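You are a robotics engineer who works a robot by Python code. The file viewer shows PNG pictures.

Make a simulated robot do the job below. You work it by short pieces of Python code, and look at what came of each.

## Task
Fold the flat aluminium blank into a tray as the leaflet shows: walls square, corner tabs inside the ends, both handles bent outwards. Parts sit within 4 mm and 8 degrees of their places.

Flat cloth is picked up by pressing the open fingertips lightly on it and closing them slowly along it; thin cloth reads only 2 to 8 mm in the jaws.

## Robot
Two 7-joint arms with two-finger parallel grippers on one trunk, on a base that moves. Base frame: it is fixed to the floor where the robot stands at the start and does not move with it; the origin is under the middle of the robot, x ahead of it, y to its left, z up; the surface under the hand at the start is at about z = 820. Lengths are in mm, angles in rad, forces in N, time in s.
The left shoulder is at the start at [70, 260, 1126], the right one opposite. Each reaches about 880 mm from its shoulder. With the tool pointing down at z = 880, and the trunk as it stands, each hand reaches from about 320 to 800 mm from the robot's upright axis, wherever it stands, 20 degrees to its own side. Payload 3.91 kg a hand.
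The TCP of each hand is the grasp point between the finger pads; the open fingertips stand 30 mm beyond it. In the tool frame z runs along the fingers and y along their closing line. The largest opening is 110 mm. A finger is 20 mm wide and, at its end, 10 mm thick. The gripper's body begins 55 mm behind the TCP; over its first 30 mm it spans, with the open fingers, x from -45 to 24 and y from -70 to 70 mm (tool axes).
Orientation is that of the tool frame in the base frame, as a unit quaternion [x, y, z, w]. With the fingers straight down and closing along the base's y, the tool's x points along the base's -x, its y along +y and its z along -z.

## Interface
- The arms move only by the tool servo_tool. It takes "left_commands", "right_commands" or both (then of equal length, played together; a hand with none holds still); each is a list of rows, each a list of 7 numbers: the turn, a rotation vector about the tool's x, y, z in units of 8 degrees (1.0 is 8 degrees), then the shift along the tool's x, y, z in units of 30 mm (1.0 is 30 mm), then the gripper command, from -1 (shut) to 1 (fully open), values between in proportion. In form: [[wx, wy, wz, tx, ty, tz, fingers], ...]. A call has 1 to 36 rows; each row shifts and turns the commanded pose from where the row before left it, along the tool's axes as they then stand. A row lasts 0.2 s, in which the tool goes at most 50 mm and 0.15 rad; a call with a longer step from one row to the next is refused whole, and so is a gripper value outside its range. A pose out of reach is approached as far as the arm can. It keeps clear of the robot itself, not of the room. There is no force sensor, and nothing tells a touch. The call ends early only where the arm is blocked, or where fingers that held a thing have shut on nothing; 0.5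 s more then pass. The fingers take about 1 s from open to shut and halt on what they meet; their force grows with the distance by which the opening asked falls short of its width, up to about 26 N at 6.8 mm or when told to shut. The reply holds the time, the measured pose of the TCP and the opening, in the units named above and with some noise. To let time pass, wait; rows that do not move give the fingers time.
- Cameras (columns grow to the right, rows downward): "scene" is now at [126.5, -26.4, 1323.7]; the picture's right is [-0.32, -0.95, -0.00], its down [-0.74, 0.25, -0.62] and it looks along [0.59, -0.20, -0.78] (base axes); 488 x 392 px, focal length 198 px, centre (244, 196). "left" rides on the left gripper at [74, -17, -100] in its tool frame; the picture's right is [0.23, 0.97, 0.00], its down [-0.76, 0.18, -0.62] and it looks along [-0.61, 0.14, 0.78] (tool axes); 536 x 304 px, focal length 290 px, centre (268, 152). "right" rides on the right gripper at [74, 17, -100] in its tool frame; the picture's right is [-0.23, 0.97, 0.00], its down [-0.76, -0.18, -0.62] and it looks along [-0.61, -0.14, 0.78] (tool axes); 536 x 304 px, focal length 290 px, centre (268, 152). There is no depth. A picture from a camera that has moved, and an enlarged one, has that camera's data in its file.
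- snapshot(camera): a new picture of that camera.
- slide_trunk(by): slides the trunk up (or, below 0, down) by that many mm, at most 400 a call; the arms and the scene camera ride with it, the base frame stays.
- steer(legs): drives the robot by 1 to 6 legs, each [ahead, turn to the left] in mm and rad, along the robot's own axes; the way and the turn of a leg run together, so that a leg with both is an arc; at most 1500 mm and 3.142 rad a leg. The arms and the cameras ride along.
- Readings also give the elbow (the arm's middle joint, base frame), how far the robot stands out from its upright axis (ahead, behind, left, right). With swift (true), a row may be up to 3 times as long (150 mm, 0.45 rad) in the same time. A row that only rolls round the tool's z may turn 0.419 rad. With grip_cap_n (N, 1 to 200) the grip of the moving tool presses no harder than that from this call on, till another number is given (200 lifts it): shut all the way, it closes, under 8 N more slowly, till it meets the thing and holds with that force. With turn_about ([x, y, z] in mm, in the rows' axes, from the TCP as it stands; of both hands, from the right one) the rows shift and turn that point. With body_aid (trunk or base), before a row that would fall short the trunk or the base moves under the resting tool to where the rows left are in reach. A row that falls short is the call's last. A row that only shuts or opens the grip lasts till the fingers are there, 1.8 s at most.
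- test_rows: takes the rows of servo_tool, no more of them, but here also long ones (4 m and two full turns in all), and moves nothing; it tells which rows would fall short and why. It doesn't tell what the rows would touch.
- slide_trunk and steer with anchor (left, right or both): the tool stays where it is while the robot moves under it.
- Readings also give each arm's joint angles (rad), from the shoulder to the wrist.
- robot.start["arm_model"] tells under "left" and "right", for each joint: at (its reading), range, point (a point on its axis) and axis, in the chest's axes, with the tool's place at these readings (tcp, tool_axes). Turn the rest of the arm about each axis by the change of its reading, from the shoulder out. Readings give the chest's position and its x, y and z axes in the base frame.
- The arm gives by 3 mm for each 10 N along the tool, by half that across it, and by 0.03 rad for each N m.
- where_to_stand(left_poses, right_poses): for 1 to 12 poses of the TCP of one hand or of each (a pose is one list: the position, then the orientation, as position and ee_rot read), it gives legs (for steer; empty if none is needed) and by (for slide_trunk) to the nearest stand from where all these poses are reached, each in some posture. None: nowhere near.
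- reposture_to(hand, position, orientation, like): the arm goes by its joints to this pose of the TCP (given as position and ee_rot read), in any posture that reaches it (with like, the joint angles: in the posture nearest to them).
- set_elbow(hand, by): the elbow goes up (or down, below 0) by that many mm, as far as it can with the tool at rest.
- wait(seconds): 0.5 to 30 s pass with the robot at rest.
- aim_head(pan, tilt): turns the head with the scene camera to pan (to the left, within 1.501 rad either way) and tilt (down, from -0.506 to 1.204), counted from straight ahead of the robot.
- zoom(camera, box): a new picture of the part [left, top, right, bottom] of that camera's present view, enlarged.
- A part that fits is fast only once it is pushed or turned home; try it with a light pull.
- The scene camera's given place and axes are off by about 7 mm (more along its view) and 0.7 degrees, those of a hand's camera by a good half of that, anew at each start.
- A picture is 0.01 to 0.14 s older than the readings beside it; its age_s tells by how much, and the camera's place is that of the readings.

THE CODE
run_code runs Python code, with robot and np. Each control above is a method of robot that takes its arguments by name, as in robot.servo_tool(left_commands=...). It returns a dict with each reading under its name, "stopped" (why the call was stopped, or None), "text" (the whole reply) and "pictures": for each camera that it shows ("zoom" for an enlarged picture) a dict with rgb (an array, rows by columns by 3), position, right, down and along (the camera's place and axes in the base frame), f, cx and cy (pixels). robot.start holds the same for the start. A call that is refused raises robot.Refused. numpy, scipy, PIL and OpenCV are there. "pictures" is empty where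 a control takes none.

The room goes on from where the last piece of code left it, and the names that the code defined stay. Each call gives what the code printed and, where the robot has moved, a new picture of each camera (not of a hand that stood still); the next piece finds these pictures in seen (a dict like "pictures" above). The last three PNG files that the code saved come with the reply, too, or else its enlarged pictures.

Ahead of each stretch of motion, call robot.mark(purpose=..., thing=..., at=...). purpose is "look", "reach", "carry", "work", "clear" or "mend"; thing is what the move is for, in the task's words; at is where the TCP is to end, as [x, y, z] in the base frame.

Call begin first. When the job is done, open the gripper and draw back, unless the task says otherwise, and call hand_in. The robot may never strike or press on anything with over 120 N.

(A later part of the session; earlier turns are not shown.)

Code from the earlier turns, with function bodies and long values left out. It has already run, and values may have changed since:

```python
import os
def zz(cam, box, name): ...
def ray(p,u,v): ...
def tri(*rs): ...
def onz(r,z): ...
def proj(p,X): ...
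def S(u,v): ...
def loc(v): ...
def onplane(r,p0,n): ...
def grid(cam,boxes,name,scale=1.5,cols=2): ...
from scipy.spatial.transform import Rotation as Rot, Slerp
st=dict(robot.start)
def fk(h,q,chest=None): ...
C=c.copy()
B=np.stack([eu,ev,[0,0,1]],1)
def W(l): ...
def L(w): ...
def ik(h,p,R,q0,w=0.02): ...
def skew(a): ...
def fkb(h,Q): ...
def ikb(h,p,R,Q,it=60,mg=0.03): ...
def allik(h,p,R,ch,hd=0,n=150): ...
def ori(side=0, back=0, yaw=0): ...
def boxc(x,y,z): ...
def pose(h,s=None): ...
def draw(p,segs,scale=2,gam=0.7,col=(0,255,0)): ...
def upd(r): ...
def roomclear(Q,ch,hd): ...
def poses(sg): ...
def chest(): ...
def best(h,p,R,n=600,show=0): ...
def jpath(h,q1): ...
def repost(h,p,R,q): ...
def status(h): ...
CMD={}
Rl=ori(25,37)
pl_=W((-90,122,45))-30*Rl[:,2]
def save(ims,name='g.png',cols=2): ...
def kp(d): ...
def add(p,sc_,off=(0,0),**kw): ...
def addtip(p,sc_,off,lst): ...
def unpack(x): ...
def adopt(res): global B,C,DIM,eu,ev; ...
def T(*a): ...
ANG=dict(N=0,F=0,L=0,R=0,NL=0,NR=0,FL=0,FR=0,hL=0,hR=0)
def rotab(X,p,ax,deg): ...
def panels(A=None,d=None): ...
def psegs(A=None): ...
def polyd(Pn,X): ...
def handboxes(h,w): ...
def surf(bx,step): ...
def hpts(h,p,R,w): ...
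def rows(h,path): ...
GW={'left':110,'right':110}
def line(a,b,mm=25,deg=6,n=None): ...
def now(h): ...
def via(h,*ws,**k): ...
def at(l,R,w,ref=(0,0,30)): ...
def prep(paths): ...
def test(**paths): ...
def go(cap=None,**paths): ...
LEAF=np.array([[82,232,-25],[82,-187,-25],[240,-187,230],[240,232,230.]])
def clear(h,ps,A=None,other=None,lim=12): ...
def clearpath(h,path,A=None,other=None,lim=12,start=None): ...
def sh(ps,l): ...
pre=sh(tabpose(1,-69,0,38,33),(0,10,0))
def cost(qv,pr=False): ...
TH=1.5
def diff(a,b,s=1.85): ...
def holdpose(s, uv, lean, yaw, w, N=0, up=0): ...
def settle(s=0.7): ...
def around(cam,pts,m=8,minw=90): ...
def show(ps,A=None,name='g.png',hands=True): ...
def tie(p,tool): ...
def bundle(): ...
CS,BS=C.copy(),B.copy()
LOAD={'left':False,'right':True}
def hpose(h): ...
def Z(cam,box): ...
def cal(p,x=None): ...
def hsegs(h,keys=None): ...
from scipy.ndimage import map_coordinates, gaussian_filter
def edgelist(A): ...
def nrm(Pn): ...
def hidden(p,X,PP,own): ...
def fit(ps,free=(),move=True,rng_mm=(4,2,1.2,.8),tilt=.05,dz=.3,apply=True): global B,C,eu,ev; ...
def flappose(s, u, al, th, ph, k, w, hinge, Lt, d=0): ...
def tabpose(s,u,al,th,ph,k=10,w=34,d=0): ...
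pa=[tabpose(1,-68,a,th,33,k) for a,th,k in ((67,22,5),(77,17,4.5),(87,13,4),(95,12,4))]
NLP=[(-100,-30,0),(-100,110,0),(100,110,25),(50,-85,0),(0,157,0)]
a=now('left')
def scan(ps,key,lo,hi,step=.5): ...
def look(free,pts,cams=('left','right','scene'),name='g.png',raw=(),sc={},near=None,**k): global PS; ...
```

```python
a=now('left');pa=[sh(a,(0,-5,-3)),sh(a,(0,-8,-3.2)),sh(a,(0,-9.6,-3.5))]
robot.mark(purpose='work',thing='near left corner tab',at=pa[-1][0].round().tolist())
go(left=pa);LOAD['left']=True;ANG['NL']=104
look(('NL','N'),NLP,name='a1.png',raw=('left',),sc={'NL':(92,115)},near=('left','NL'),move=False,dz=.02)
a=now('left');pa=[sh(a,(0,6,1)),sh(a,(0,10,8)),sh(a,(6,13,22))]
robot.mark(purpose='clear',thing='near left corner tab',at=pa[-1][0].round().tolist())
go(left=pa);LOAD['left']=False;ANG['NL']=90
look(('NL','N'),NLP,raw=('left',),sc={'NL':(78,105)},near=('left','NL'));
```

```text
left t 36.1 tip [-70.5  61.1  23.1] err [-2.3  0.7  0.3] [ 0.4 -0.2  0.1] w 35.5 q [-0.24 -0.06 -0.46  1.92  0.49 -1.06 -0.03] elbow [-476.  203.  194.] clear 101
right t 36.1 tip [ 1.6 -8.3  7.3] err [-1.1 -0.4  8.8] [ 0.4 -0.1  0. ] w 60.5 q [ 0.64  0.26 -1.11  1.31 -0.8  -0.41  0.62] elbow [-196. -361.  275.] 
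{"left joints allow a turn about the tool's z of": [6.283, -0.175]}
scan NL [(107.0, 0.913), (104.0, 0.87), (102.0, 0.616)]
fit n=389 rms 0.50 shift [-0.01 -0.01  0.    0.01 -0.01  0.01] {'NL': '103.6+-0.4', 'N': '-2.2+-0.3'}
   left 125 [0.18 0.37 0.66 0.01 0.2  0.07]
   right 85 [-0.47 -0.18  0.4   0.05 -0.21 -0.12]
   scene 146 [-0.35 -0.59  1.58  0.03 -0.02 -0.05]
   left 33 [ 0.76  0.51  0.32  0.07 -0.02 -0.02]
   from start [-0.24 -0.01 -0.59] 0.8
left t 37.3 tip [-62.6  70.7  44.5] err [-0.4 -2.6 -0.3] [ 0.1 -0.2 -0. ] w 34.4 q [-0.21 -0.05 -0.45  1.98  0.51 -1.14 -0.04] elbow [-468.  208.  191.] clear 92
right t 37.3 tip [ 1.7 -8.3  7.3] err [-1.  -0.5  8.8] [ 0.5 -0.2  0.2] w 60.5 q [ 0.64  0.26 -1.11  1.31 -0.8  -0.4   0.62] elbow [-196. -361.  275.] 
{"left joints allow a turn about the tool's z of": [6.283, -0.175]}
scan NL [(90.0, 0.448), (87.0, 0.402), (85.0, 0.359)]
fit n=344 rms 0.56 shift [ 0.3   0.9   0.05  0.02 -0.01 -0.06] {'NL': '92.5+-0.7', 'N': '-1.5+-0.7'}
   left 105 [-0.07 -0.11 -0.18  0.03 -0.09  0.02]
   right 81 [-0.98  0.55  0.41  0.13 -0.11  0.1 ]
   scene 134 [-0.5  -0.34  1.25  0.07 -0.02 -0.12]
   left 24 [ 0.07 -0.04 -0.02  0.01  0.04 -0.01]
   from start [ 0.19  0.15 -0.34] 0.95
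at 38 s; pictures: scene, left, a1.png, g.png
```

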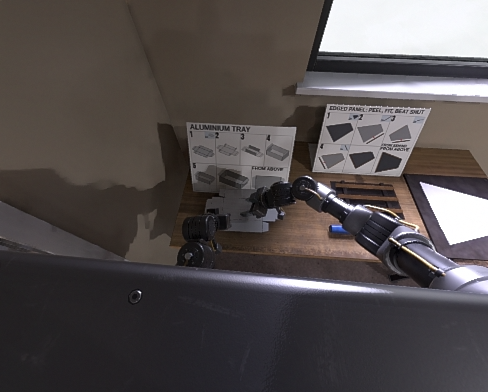

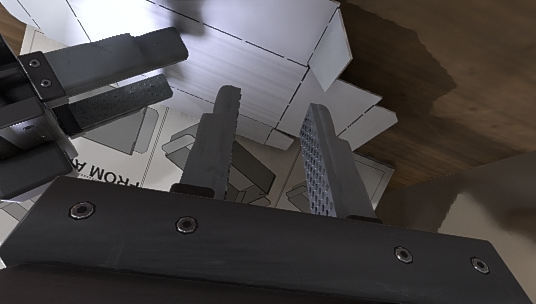

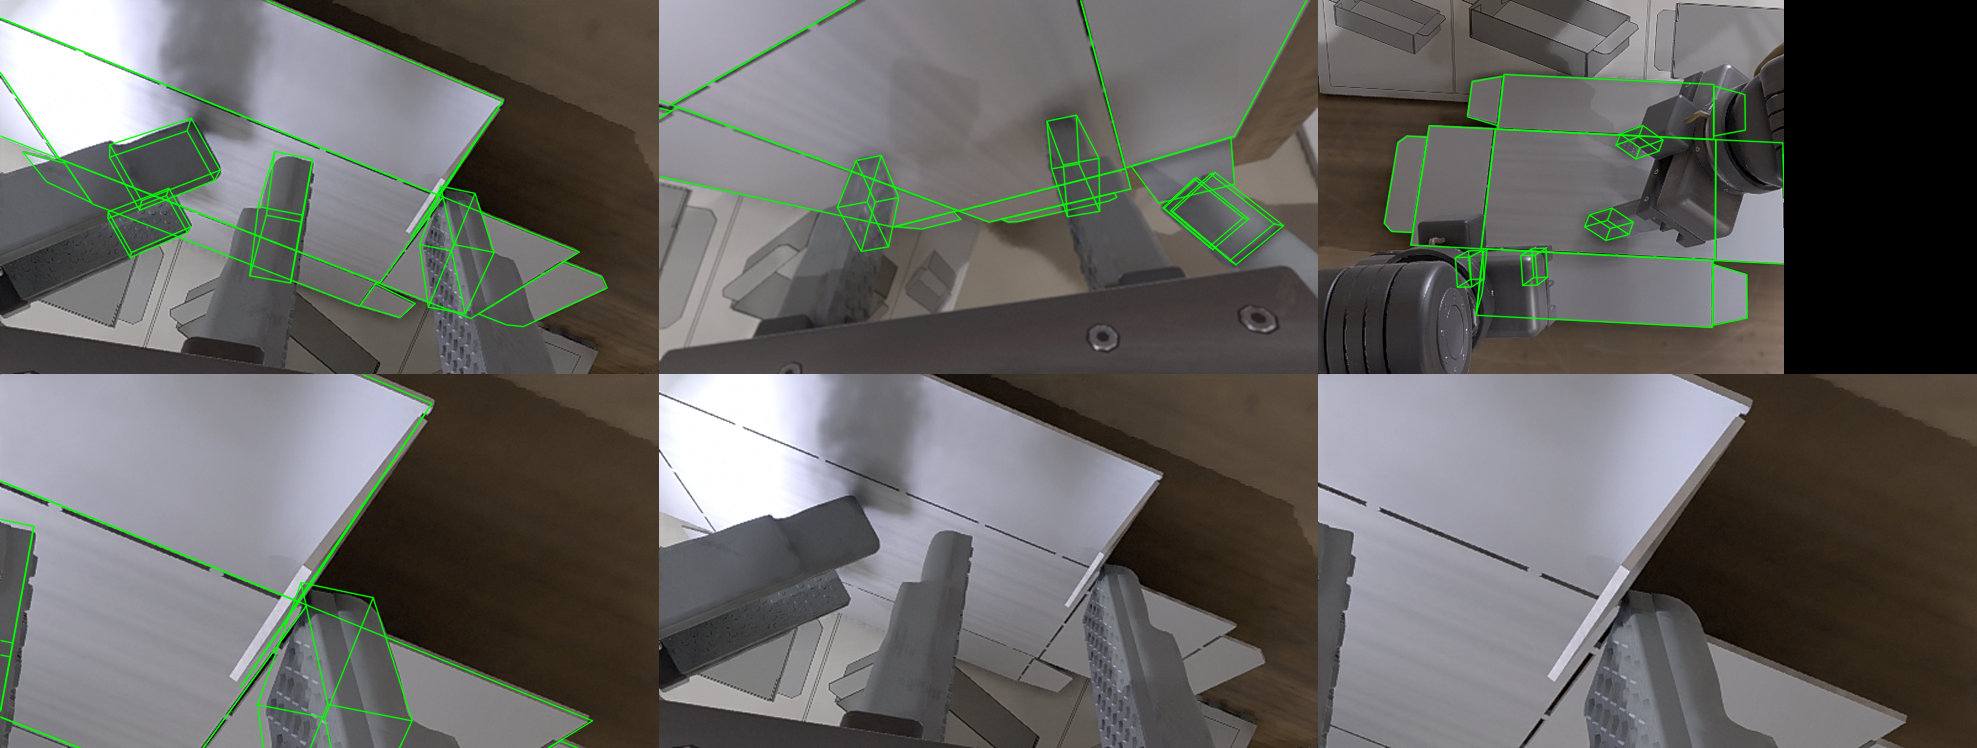

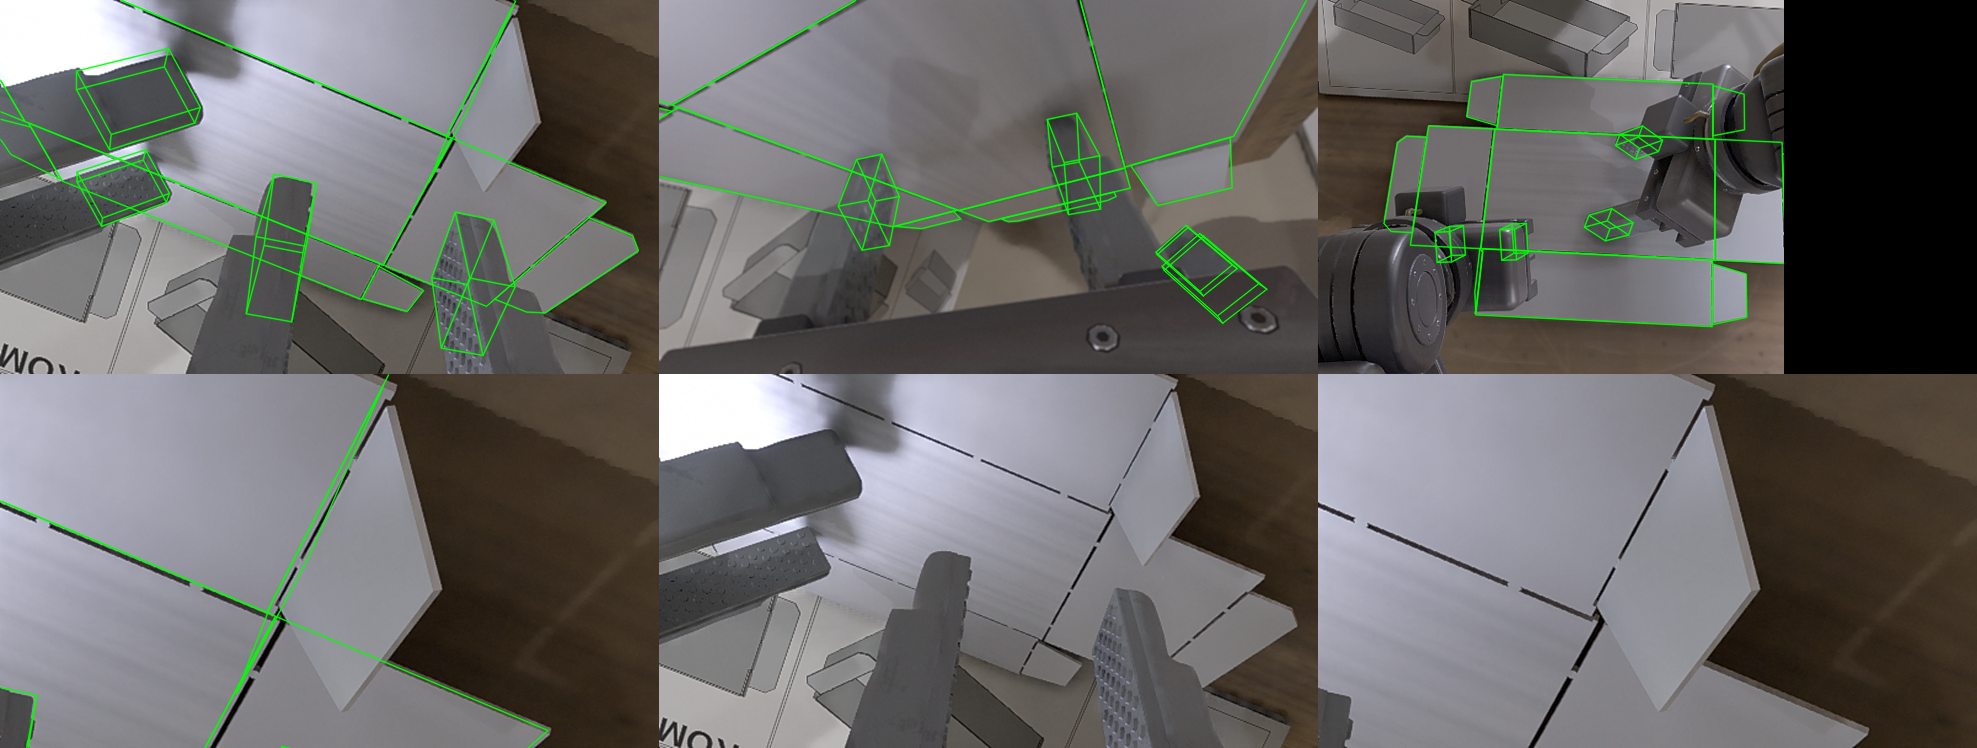

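```python
ANG['N']=0;ANG['NL']=65
look(('NL','N'),NLP,raw=('left',),sc={'NL':(35,100)},near=('left','NL'));
print(sorted(os.listdir('pics'))[-40:])
```

```text
scan NL [(54.0, 0.697), (57.5, 0.48), (98.0, 0.464)]
fit n=386 rms 0.51 shift [ 0.49 -0.41 -0.12  0.   -0.02  0.16] {'NL': '52.3+-0.5', 'N': '0.5+-0.3'}
   left 118 [-0.5   0.09 -0.26 -0.01  0.14  0.1 ]
   right 95 [-0.46  0.12  1.88  0.03 -0.26 -0.12]
   scene 134 [-0.75 -0.87  2.43  0.07 -0.07 -0.09]
   left 39 [ 0.15  0.2  -0.28  0.04 -0.11  0.01]
   from start [ 0.57  1.23 -0.49] 0.88
['120_zoom.json', '120_zoom.png', '122_left.json', '122_left.png', '123_zoom.json', '123_zoom.png', '124_right.json', '124_right.png', '125_zoom.json', '125_zoom.png', '126_scene.json', '126_scene.png', '127_zoom.json', '127_zoom.png', '128_left.json', '128_left.png', '129_zoom.json', '129_zoom.png', '130_left.json', '130_left.png', '130_right.json', '130_right.png', '130_scene.json', '130_scene.png', '131_left.json', '131_left.png', '132_zoom.json', '132_zoom.png', '133_right.json', '133_right.png', '134_zoom.json', '134_zoom.png', '135_scene.json', '135_scene.png', '136_zoom.json', '136_zoom.png', '137_left.json', '137_left.png', '138_zoom.json', '138_zoom.png']
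at 38 s; pictures: g.png
```

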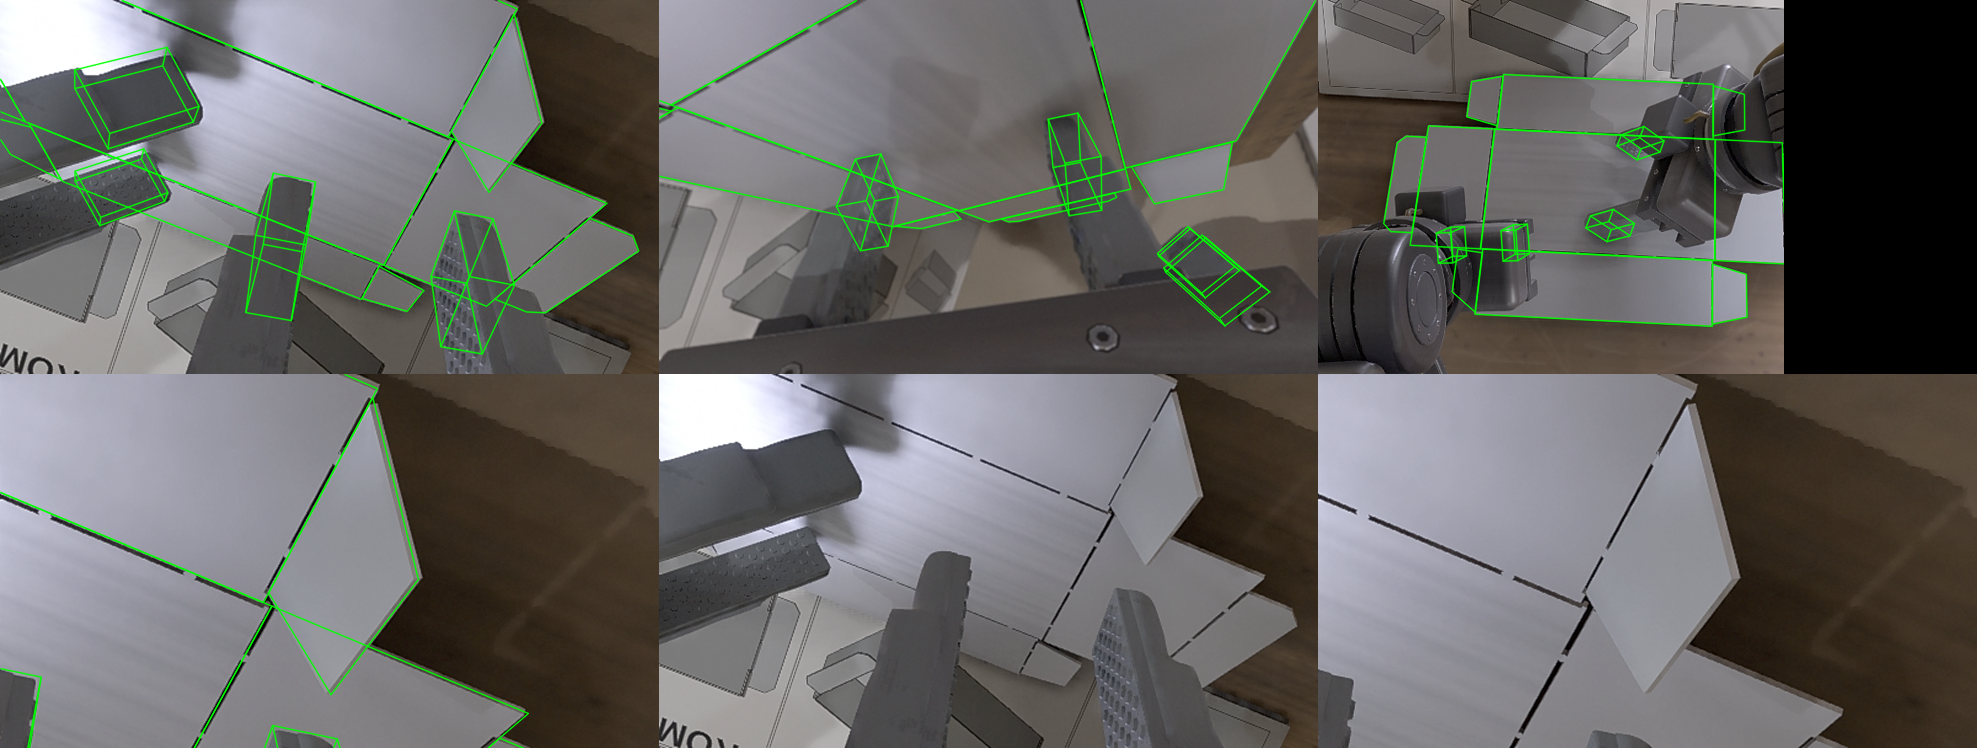

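```python
def other(h): o='left' if h=='right' else 'right';return (*hpose(o),GW[o])
pa=via('left',sh(tabpose(1,-68,50,14,33,2,d=-3),(0,0,10)),tabpose(1,-68,50,14,33,2,d=-3),mm=14)+[tabpose(1,-68,a,th,33,2,d=d) for a,th,d in ((62,14,.5),(76,14,1),(90,13,1.5),(104,12,2))]
def press(ps,s,al,d): a=np.radians(al);return sh(ps,(0,-s*d*np.sin(a),d*np.cos(a)))
pa+=[press(tabpose(1,-68,a,12,33,2),1,a,2.5) for a in (117,129,140)]
print(clearpath('left',pa[:3]),clear('left',pa[-1],{'NL':140},other('left')))
robot.mark(purpose='work',thing='near left corner tab',at=pa[-1][0].round().tolist())
go(left=pa);LOAD['left']=True;ANG['NL']=138
look(('NL','N'),NLP,raw=('left',),sc={'NL':(115,160)},near=('left','NL'),move=False,dz=.02);
```

```text
{'tip+1:NL': 1.8} {'tip+1:N': 6.3, 'tip+1:NL': -0.7, 'tip-1:other': 34, 'body:other': 44}
left t 40.2 tip [-67.7  54.4  19.8] err [0.3 1.5 2.4] [ 0.1 -0.   0.3] w 35.1 q [-0.23 -0.09 -0.45  1.89  0.48 -1.05 -0.04] elbow [-475.  187.  194.] clear 108
right t 40.2 tip [ 1.  -9.5  7.2] err [-1.  -0.4  8.8] [ 0.3 -0.2  0. ] w 60.5 q [ 0.64  0.26 -1.11  1.3  -0.8  -0.4   0.62] elbow [-196. -361.  276.] 
{"left joints allow a turn about the tool's z of": [6.283, 0.0]}
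scan NL [(134.5, 0.636), (138.0, 0.571), (130.5, 0.43)]
fit n=379 rms 0.47 shift [-0.01 -0.01  0.    0.   -0.01 -0.01] {'NL': '133.5+-0.7', 'N': '-2.9+-0.2'}
   left 125 [0.74 0.37 0.35 0.12 0.24 0.13]
   right 90 [-0.65  0.04  1.67 -0.03 -0.15 -0.1 ]
   scene 144 [-0.67 -0.85  2.28  0.06 -0.07 -0.09]
   left 20 [ 0.17 -0.6  -0.48 -0.04  0.01 -0.02]
   from start [ 0.54  1.21 -0.49] 0.85
at 40 s; pictures: scene, left, g.png
```

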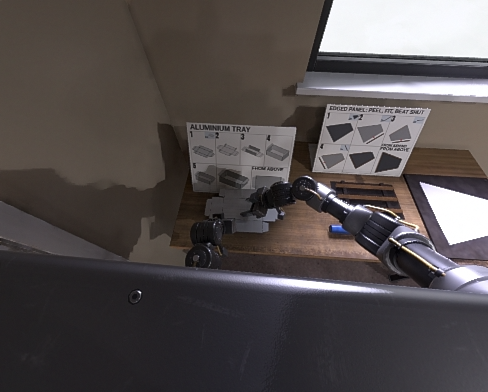

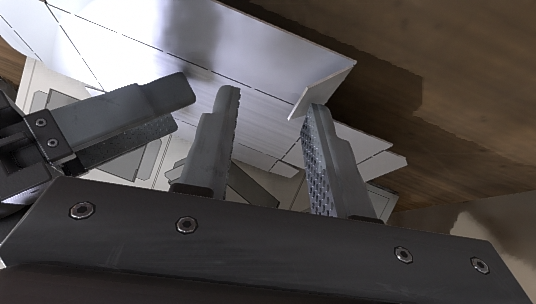

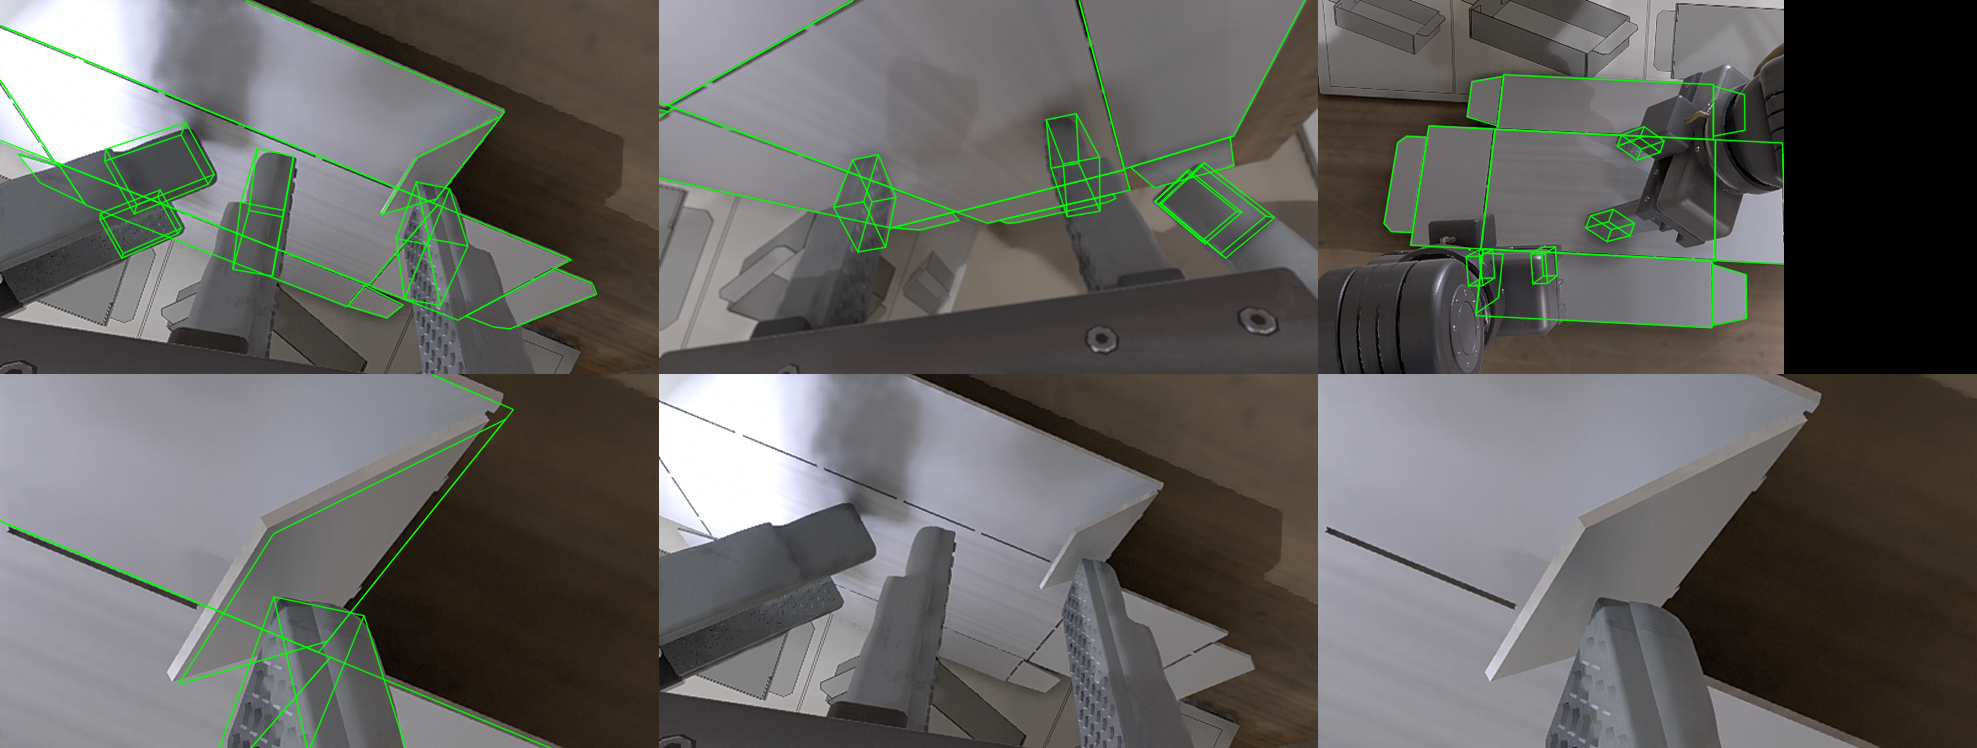

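```python
pa=[tabpose(1,-68,a,12,33,2) for a in (128,114,100)]
robot.mark(purpose='clear',thing='near left corner tab',at=tabpose(1,-68,72,12,33,2)[0].round().tolist())
go(left=pa);LOAD['left']=False;ANG['NL']=100
look(('NL','N'),NLP,name='a1.png',cams=('left','scene'),sc={'NL':(85,145)},near=('left','NL'),move=False,dz=.02);
if ANG['NL']<108:
    go(left=[tabpose(1,-68,a,12,33,2) for a in (86,72)]);ANG['NL']=80
    look(('NL','N'),NLP,raw=('left',),sc={'NL':(60,105)},near=('left','NL'),move=False,dz=.02);
```

```text
left t 42.1 tip [-70.   64.7  25.3] err [-2.  -0.   0.6] [-0.1  0.   0.3] w 34.8 q [-0.24 -0.08 -0.41  1.92  0.44 -1.07 -0.02] elbow [-478.  196.  194.] clear 108
right t 42.1 tip [ 0.9 -9.3  7.2] err [-1.  -0.3  8.8] [ 0.5 -0.2  0. ] w 60.5 q [ 0.64  0.26 -1.11  1.3  -0.8  -0.4   0.62] elbow [-196. -361.  276.] 
{"left joints allow a turn about the tool's z of": [6.283, -0.175]}
scan NL [(93.5, 0.82), (96.5, 0.438), (102.0, 0.409)]
fit n=278 rms 0.44 shift [-0.01 -0.05 -0.    0.01 -0.04 -0.  ] {'NL': '93.2+-0.5', 'N': '-2.4+-0.3'}
   left 105 [ 0.26  0.58  0.05 -0.02  0.4  -0.03]
   scene 144 [-0.67 -0.68  1.98  0.07 -0.06 -0.06]
   left 29 [ 0.71  0.33 -0.04 -0.09  0.23 -0.02]
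   from start [ 0.52  1.13 -0.49] 0.82
left t 43.1 tip [-68.6  73.3  24.1] err [-0.6 -0.3  0.5] [-0.  -0.1  0.2] w 34.1 q [-0.25 -0.08 -0.38  1.93  0.37 -1.07  0.01] elbow [-481.  196.  193.] clear 108
right t 43.1 tip [ 1.  -9.2  7.2] err [-1.  -0.3  8.8] [ 0.5 -0.2  0. ] w 60.5 q [ 0.64  0.26 -1.11  1.31 -0.79 -0.4   0.62] elbow [-195. -362.  276.] 
{"left joints allow a turn about the tool's z of": [6.109, -0.175]}
scan NL [(69.0, 1.089), (72.5, 0.851), (97.5, 0.79)]
fit n=383 rms 0.51 shift [-0.02 -0.03 -0.    0.01 -0.02  0.  ] {'NL': '68.8+-0.5', 'N': '-1.7+-0.3'}
   left 116 [ 0.    0.39  0.23 -0.06  0.32  0.02]
   right 87 [-0.5  -0.08  1.49 -0.01 -0.23 -0.18]
   scene 145 [-0.53 -0.85  1.94  0.06 -0.06 -0.05]
   left 35 [ 0.42  0.3  -0.06 -0.07  0.14 -0.  ]
   from start [ 0.46  1.07 -0.49] 0.8
at 43 s; pictures: scene, left, a1.png, g.png
```

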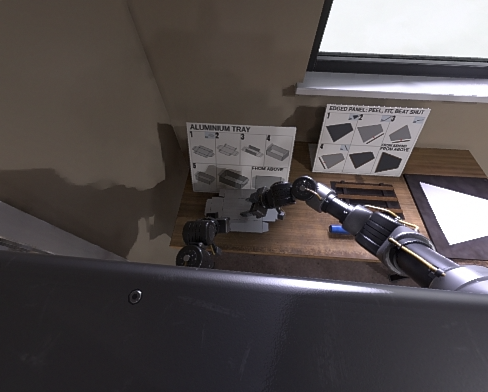

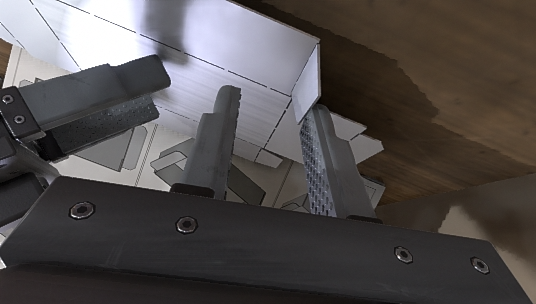

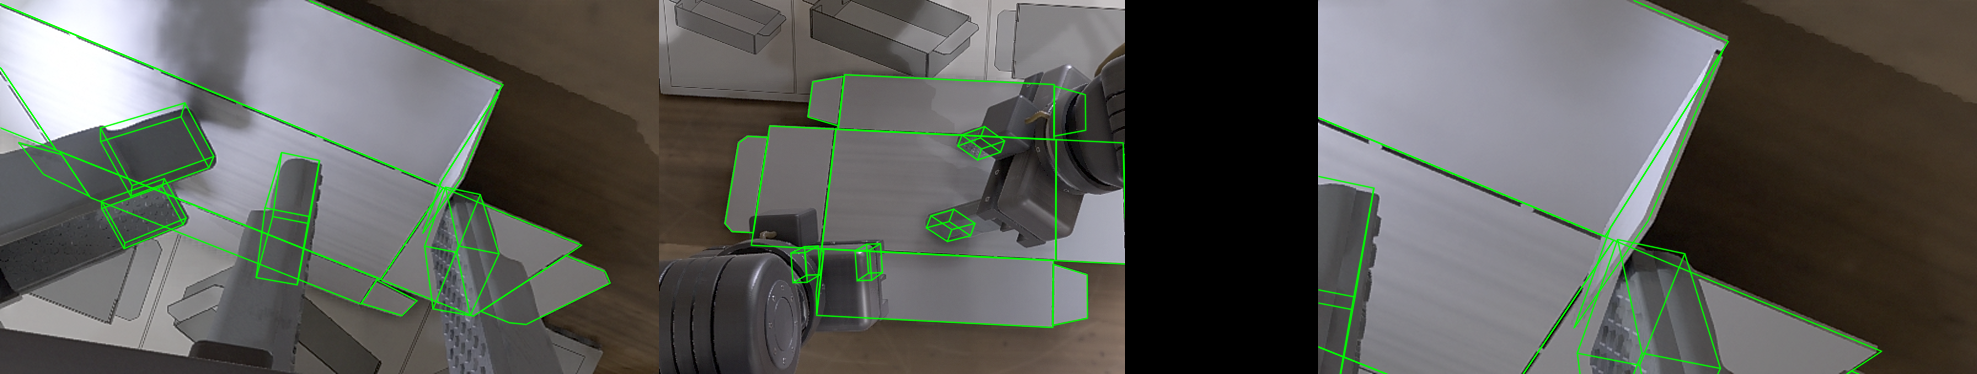

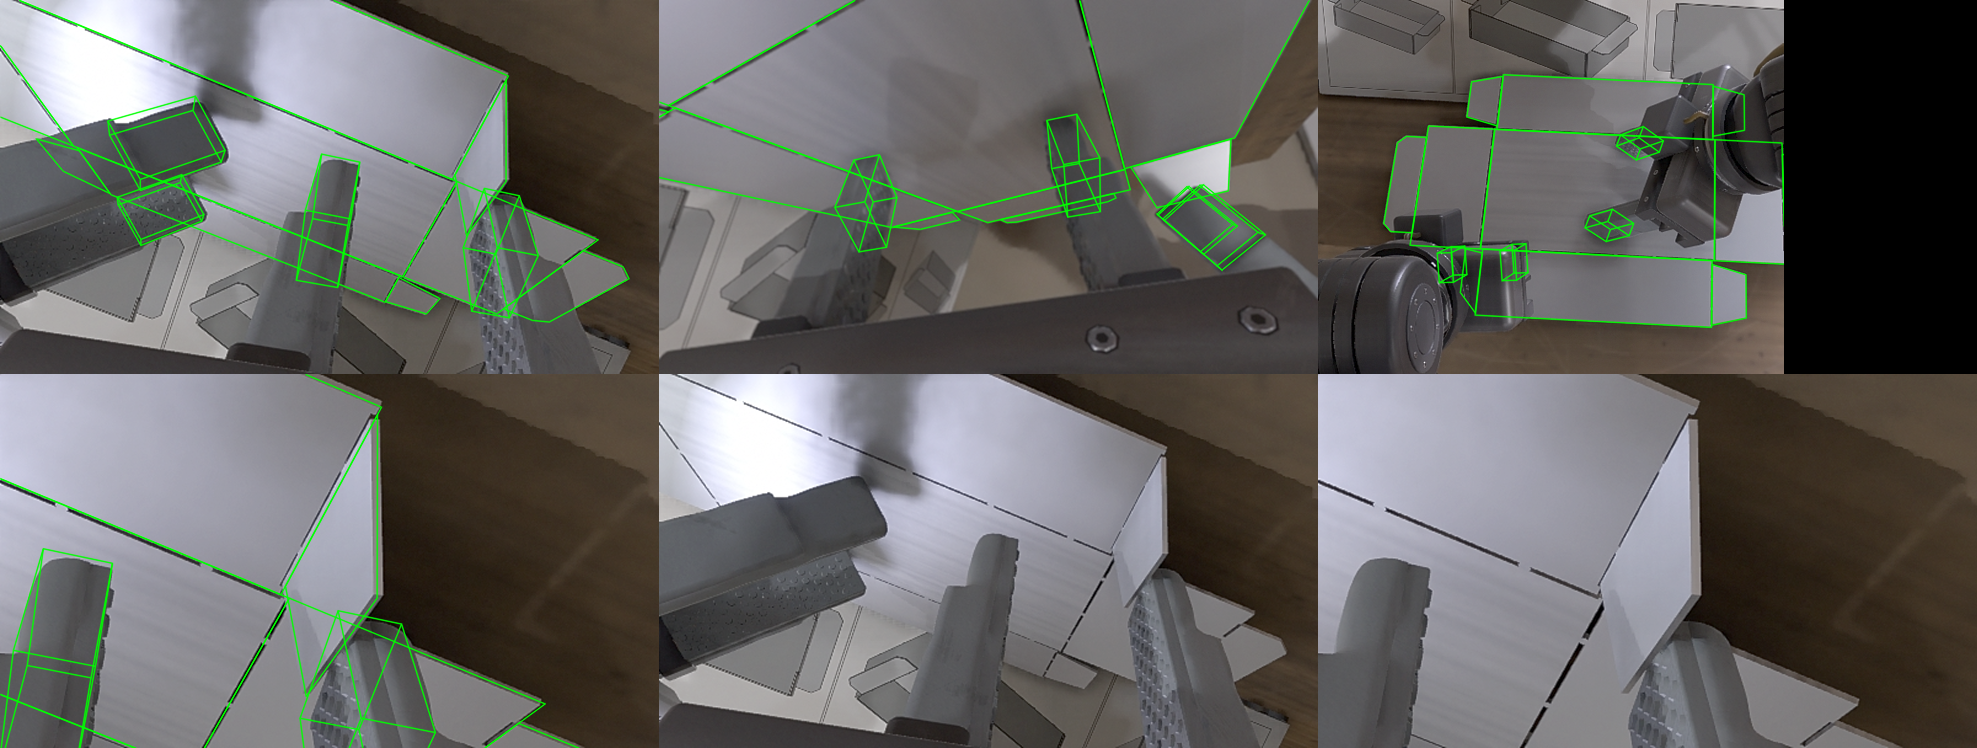

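```python
a=now('left');pa=[sh(a,(0,5,-1.5)),sh(a,(0,10,-3))]
robot.mark(purpose='clear',thing='near left corner tab',at=pa[-1][0].round().tolist())
go(left=pa);ANG['NL']=60;ANG['N']=0
look(('NL',),NLP,raw=('left',),sc={'NL':(30,85)},near=('left','NL'));
```

```text
left t 44.3 tip [-68.3  84.4  20.8] err [-0.4  0.8  0.1] [-0.1 -0.2  0.1] w 34.1 q [-0.27 -0.07 -0.33  1.94  0.28 -1.07  0.06] elbow [-486.  202.  194.] clear 106
right t 44.3 tip [ 1.  -9.2  7.2] err [-1.  -0.3  8.8] [ 0.5 -0.2  0. ] w 60.5 q [ 0.64  0.26 -1.11  1.31 -0.79 -0.4   0.62] elbow [-195. -362.  276.] 
{"left joints allow a turn about the tool's z of": [5.934, -0.175]}
scan NL [(64.0, 0.804), (67.0, 0.747), (84.0, 0.731)]
fit n=381 rms 0.56 shift [-0.23  1.11 -0.04  0.   -0.03 -0.29] {'NL': '68.3+-0.5'}
   left 107 [-0.24  0.   -0.19 -0.06  0.19  0.05]
   right 83 [ 0.59  0.42  0.38  0.2  -0.28  0.14]
   scene 155 [ 0.11 -0.56  1.77 -0.    0.01 -0.  ]
   left 36 [ 0.13  0.11  0.01  0.    0.07 -0.01]
   from start [-0.87 -0.62 -0.52] 0.67
at 44 s; pictures: scene, left, g.png
```

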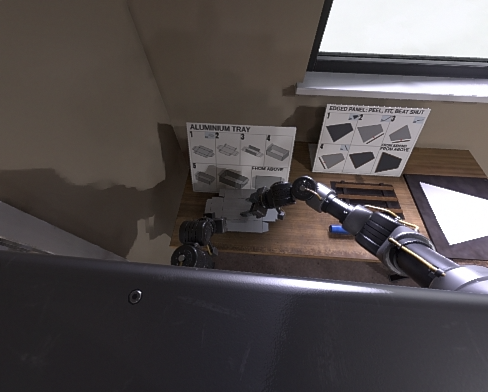

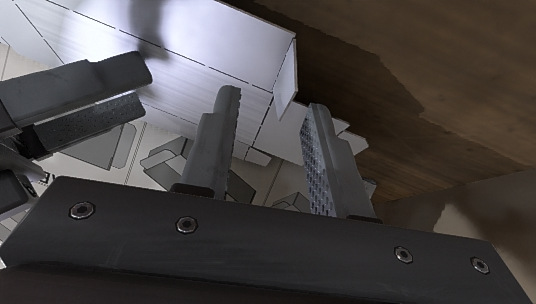

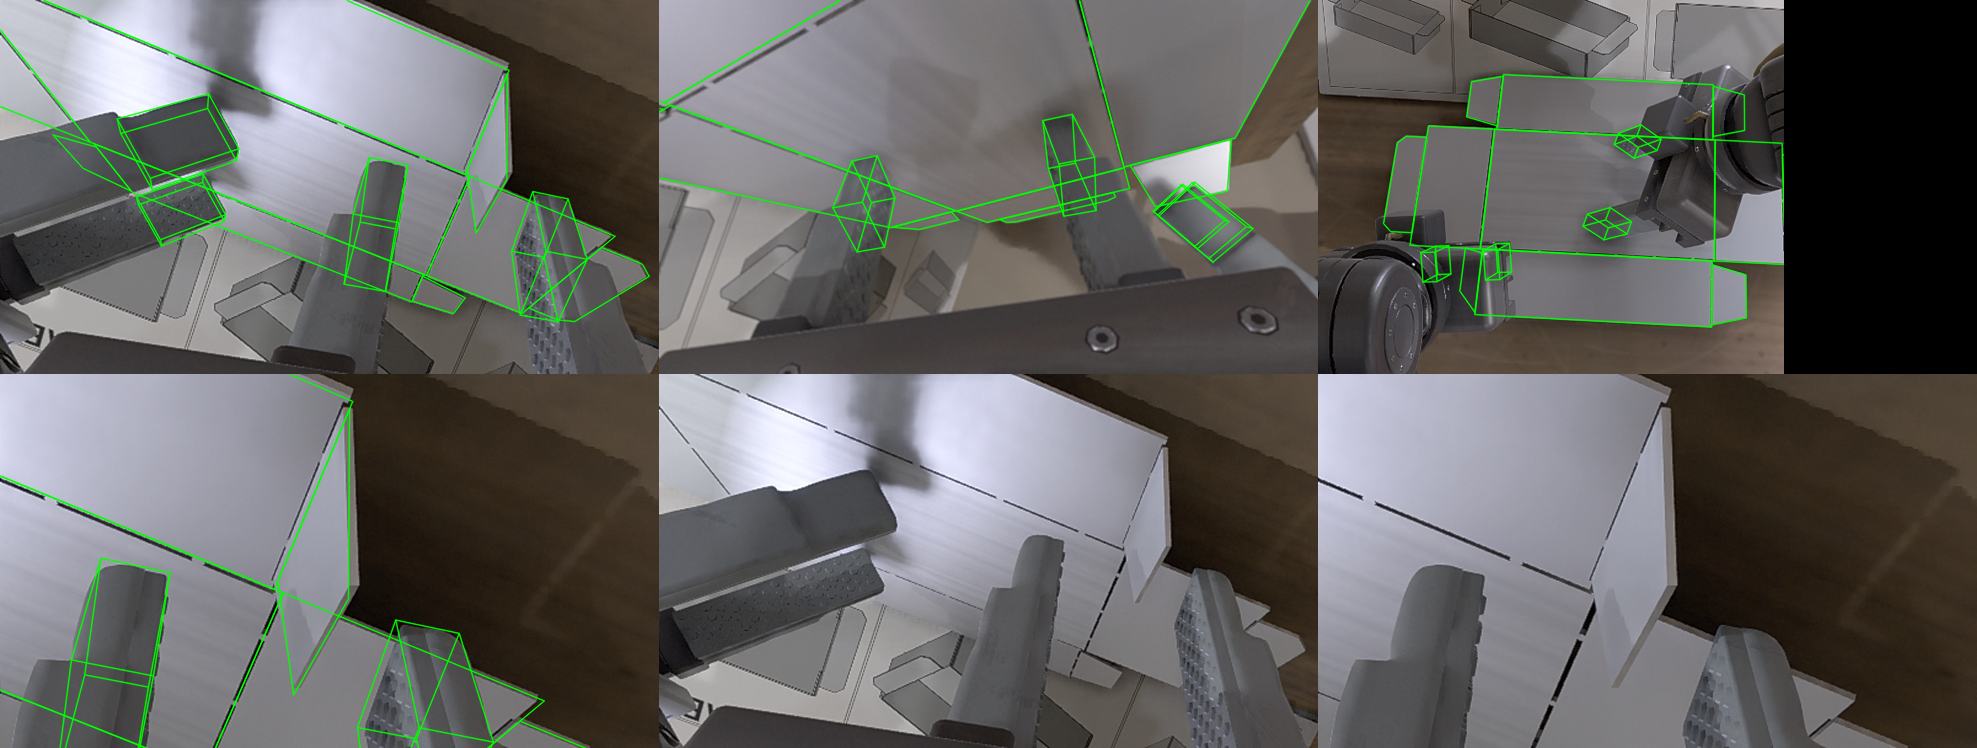

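```python
ANG['NL']=64.5
def track(h,path,q=None,a=None):
    ch,hd=chest();Rz=Rot.from_euler('z',hd).as_matrix();Q=np.array(st[h+'_joint angles'] if q is None else q)[None];out=[];a=a or now(h)
    for b in path:
        for p,R,w in line(a,b,mm=10,deg=3): Q,e=ikb(h,Rz.T@(p-ch),Rz.T@R,Q,it=4)
        out.append(Q[0]);a=b
    out=np.array(out);el=L(fkb(h,out)[2][:,3]@Rz.T+ch)
    print('end q',out[-1],'elbow',el[-1].round(),'room',roomclear(out,ch,hd).round() if h=='left' else '');return out
track('left',[pre],[-0.36,-0.06,0.14,2.07,-0.75,-0.91,0.79],(pl_,Rl,110))
LEAFW=np.array([CS+BS@x for x in np.array([[83,232,-26],[83,-187,-26],[241,-187,229],[241,232,229.]])]);HT=-29
_clear=clear
def clear(h,ps,A=None,other=None,lim=12):
    global LEAF
    LEAF=L(LEAFW);return _clear(h,ps,A,other,lim)
for th,ph,u in ((36,27,78),(34,30,79)):
    pre=sh(tabpose(1,u,0,th,ph,8),(0,7,0));a=now('left')
    pa=via('left',sh(a,(6,2,18)),sh(pre,(-12,6,30)),sh(pre,(-2,5,12)),pre,mm=22,deg=5)
    print(clearpath('left',pa,other=other('left')));print(clear('left',tabpose(1,u,0,th,ph,8)));track('left',pa)
print(clear('left',tabpose(1,u,100,14,ph,2,d=2.5),{'FL':100},other('left')))
```

```text
end q [-0.22 -0.02  0.16  1.75 -0.89 -0.68  0.93] elbow [-470.  235.  189.] room [38.]
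{'tip+1:NL': 8.2, 'tip+1:FL': 3.9, 'tip+1:L': 6.7, 'tip+1:leaf': 5.9, 'fin+1:L': 5.2, 'tip+1:table': 11.5, 'tip-1:F': 8.3, 'tip-1:FL': 9.1}
{'tip+1:FL': -0.3, 'tip+1:L': 6.7, 'tip+1:leaf': 5.9, 'tip+1:table': 11.5, 'fin+1:FL': 11.4, 'fin+1:L': 5.1, 'tip-1:F': 8.3}
end q [ 0.27 -0.28  0.63  1.32 -0.9  -1.09  0.45] elbow [-297.  145.  216.] room [ 99. 108. 108. 108. 108. 108. 108. 106. 108. 108.]
{'tip+1:NL': 8.2, 'tip+1:FL': 4.0, 'tip+1:L': 6.5, 'tip+1:leaf': 5.6, 'fin+1:L': 4.8, 'tip+1:table': 11.1, 'tip-1:F': 6.7, 'tip-1:FL': 7.9}
{'tip+1:FL': -0.3, 'tip+1:L': 6.5, 'tip+1:leaf': 5.5, 'tip+1:table': 11.1, 'fin+1:FL': 10.3, 'fin+1:L': 4.8, 'tip-1:F': 6.7}
end q [ 0.21 -0.28  0.54  1.37 -0.8  -1.02  0.42] elbow [-314.  145.  211.] room [ 99. 108. 108. 108. 108. 108. 108. 108. 108.]
{'tip+1:FL': -0.7}
at 44 s; pictures: none, as the robot has not moved
```

```python
def go(cap=None,**paths):
    paths=prep(paths);kw={h+'_commands':rows(h,v) for h,v in paths.items()}
    if cap: kw['grip_cap_n']=cap
    t=robot.test_rows(**{k:v for k,v in kw.items() if k.endswith('commands')})['text']
    if t!='every row is in reach': raise RuntimeError('not moved: '+t)
    r=upd(robot.servo_tool(**kw))
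    for h,v in paths.items(): CMD[h]=v[-1][:2];GW[h]=v[-1][2]
    for h in CMD: status(h)
    ex={k:v for k,v in r.items() if k not in robot.start and 'joints allow' not in k}
    if ex: print(ex)
    if r['stopped']: raise RuntimeError(r['text'])
    return r
pre=sh(tabpose(1,78,0,36,27,8),(0,7,0));a=now('left')
pa=via('left',sh(a,(6,2,18)),sh(pre,(-12,6,30)),sh(pre,(-2,4,10)),mm=22,deg=5)
robot.mark(purpose='reach',thing='far left corner tab',at=pre[0].round().tolist())
go(left=pa)
FLP=[(0,-30,0),(0,157,0),(100,110,25),(100,-85,0),(-50,-85,0),(-100,85,0),(100,130,-20)]
look(('NL',),FLP,raw=('left',),near=('left','FL'));
print(clear('left',tabpose(1,78,0,36,27,8)))
```

```text
left t 47.4 tip [77.4 98.7 12.7] err [ 1.5 -0.6  0.8] [0.2 0.1 0. ] w 34.1 q [ 0.22 -0.05  0.26  1.35 -0.99 -0.89  0.9 ] elbow [-304.  223.  200.] clear 62
right t 47.4 tip [ 2.5 -7.3  7.2] err [-0.9 -0.2  8.8] [ 0.5 -0.1 -0.1] w 60.5 q [ 0.64  0.26 -1.11  1.31 -0.8  -0.4   0.62] elbow [-193. -360.  276.] 
fit n=384 rms 0.57 shift [-0.49  0.47  0.01  0.   -0.04  0.33] {'NL': '66.8+-0.9'}
   left 74 [ 0.11  0.06 -0.15  0.11 -0.03  0.12]
   right 104 [ 0.11  0.05 -0.69  0.17 -0.1   0.08]
   scene 157 [ 0.31 -0.85  2.09 -0.05 -0.04 -0.27]
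   left 49 [-0.1   0.   -0.05  0.08  0.04  0.1 ]
   from start [-1.37 -0.15 -0.52] 1.01
{'tip+1:FL': -0.3, 'tip+1:L': 6.7, 'tip+1:leaf': 6.8, 'tip+1:table': 11.5, 'fin+1:FL': 11.4, 'fin+1:L': 5.1, 'tip-1:F': 8.3}
at 47 s; pictures: scene, left, g.png
```

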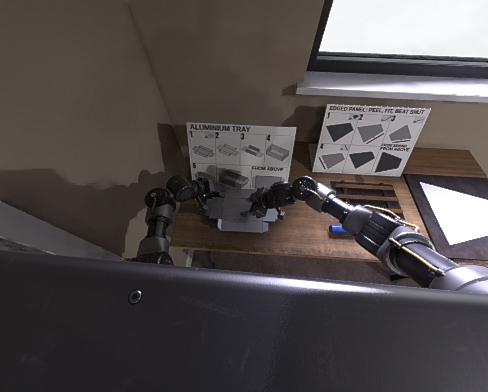

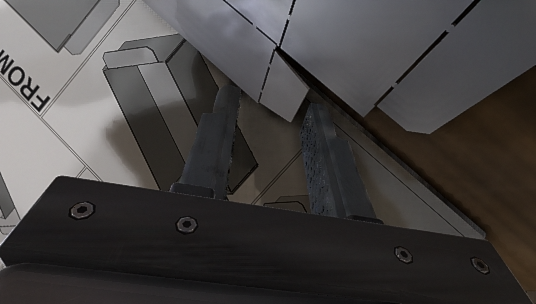

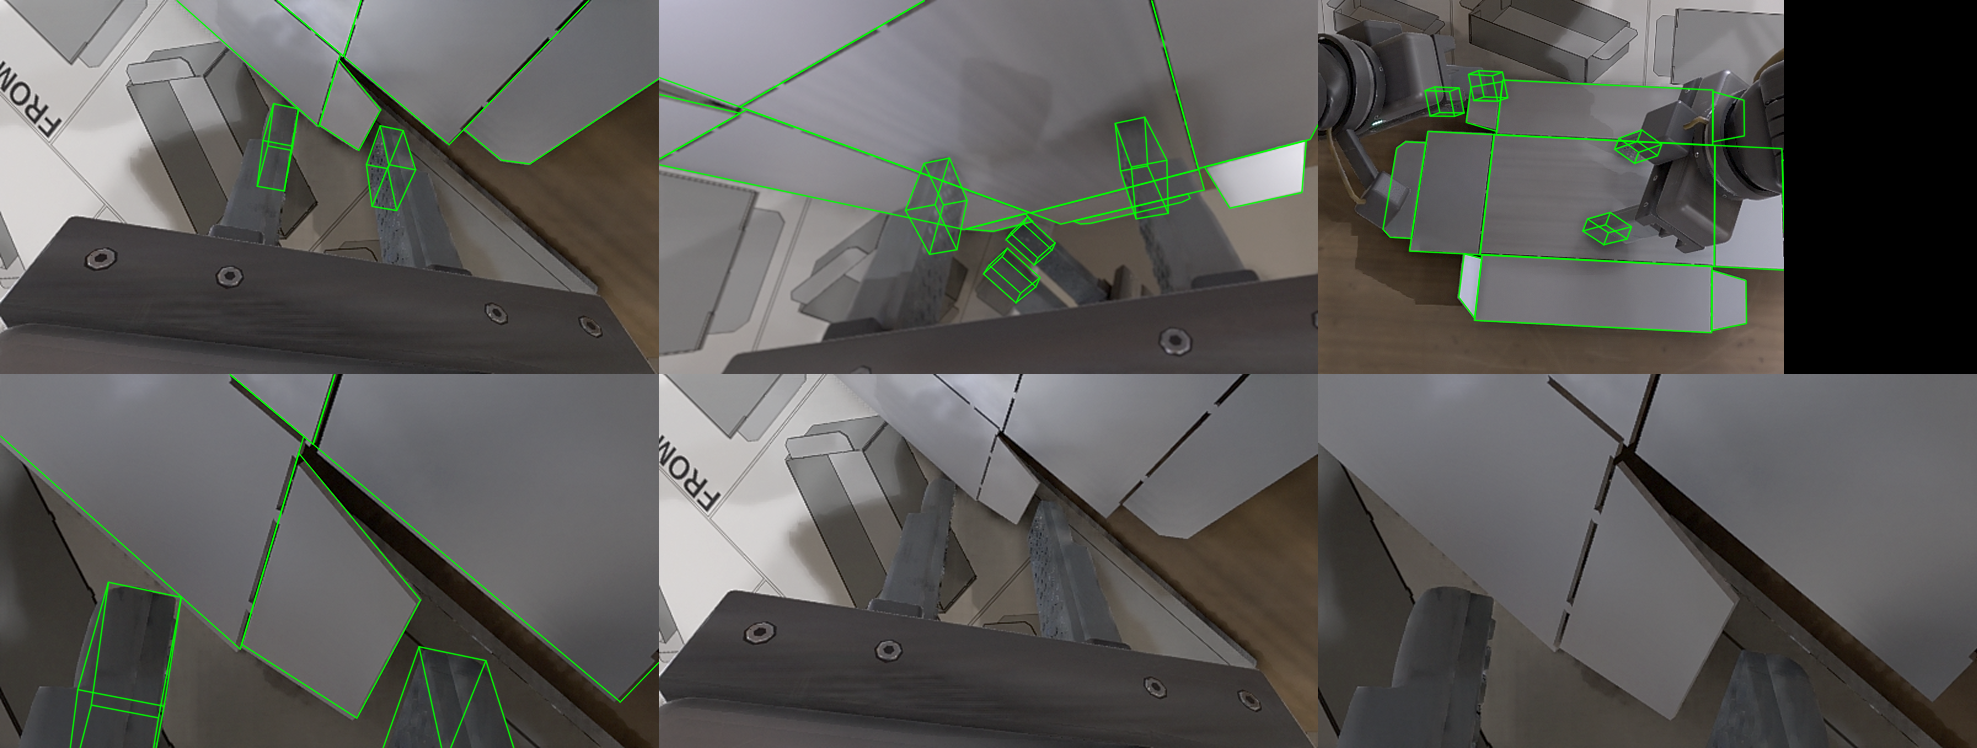

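```python
def tabstroke(s,u,th0,ph,end=102):
    seq=[(0,th0,9,0),(9,th0,9,1),(20,th0,8.5,2),(32,th0-2,8,2.5),(45,th0-5,7,2.5),(58,26,5.5,2.5),(71,19,4,2.5),(84,15,3,2.5),(94,14,3,2.5),(end,14,3,2.5)]
    return [tabpose(s,u,a,th,ph,k,d=d) for a,th,k,d in seq]
pa=[sh(tabpose(1,78,0,36,27,9),(0,5,0))]+tabstroke(1,78,36,27)
robot.mark(purpose='work',thing='far left corner tab',at=pa[-1][0].round().tolist())
go(left=pa);upd(robot.wait(seconds=5));ANG['FL']=98
look(('FL',),FLP,name='a1.png',cams=('left','scene'),sc={'FL':(80,115)},near=('left','FL'),apply=False);
pa=[tabpose(1,78,a,14,27,3) for a in (92,80,68,56,44)]
robot.mark(purpose='clear',thing='far left corner tab',at=pa[-1][0].round().tolist())
go(left=pa);ANG['FL']=65
look(('FL',),FLP,raw=('left',),sc={'FL':(35,105)},near=('left','FL'));
```

```text
left t 50.0 tip [77.8 63.  25.5] err [-0.3  0.9  0.7] [ 0.3 -0.1  0.3] w 35.3 q [ 0.21  0.02 -0.31  1.53 -0.33 -1.18  0.76] elbow [-302.  232.  198.] clear 51
right t 50.0 tip [ 3.3 -7.9  7.2] err [-0.6 -0.2  8.8] [ 0.2 -0.2 -0.2] w 60.5 q [ 0.64  0.26 -1.11  1.31 -0.79 -0.41  0.62] elbow [-197. -362.  271.] 
scan FL [(105.0, 0.42), (100.0, 0.417), (108.5, 0.304)]
fit n=181 rms 0.59 shift [-1.33 -0.46  0.05 -0.01 -0.01 -0.82] {'FL': '101.3+-0.6'}
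   left 24 [ 0.08 -0.12 -0.02  0.01  0.06 -0.05]
   scene 138 [ 0.25 -0.22  0.76 -0.11  0.    0.17]
   left 19 [-0.01  0.03  0.01 -0.04  0.04 -0.02]
left t 56.3 tip [75.9 83.2 17.8] err [-2.1 -0.   1.1] [0.  0.  0.1] w 34.3 q [ 0.2   0.03 -0.24  1.52 -0.38 -1.15  0.74] elbow [-310.  241.  199.] clear 44
right t 56.3 tip [ 3.2 -7.8  7.2] err [-0.7 -0.1  8.8] [ 0.3 -0.1 -0.1] w 60.5 q [ 0.64  0.26 -1.11  1.31 -0.79 -0.41  0.62] elbow [-201. -359.  275.] 
scan FL [(56.0, 0.641), (61.5, 0.565), (64.5, 0.494)]
fit n=314 rms 0.58 shift [ 0.16 -0.61 -0.   -0.01 -0.04 -0.06] {'FL': '56.6+-0.7'}
   left 65 [ 0.01  0.07 -0.33  0.09  0.03  0.1 ]
   right 92 [-0.99  0.23  0.3   0.05 -0.15  0.2 ]
   scene 124 [ 0.17 -1.18  2.13  0.03 -0.06 -0.11]
   left 33 [ 0.04 -0.08 -0.05  0.04  0.01 -0.01]
   from start [ 0.61  0.33 -0.43] 0.56
at 56 s; pictures: scene, left, a1.png, g.png
```

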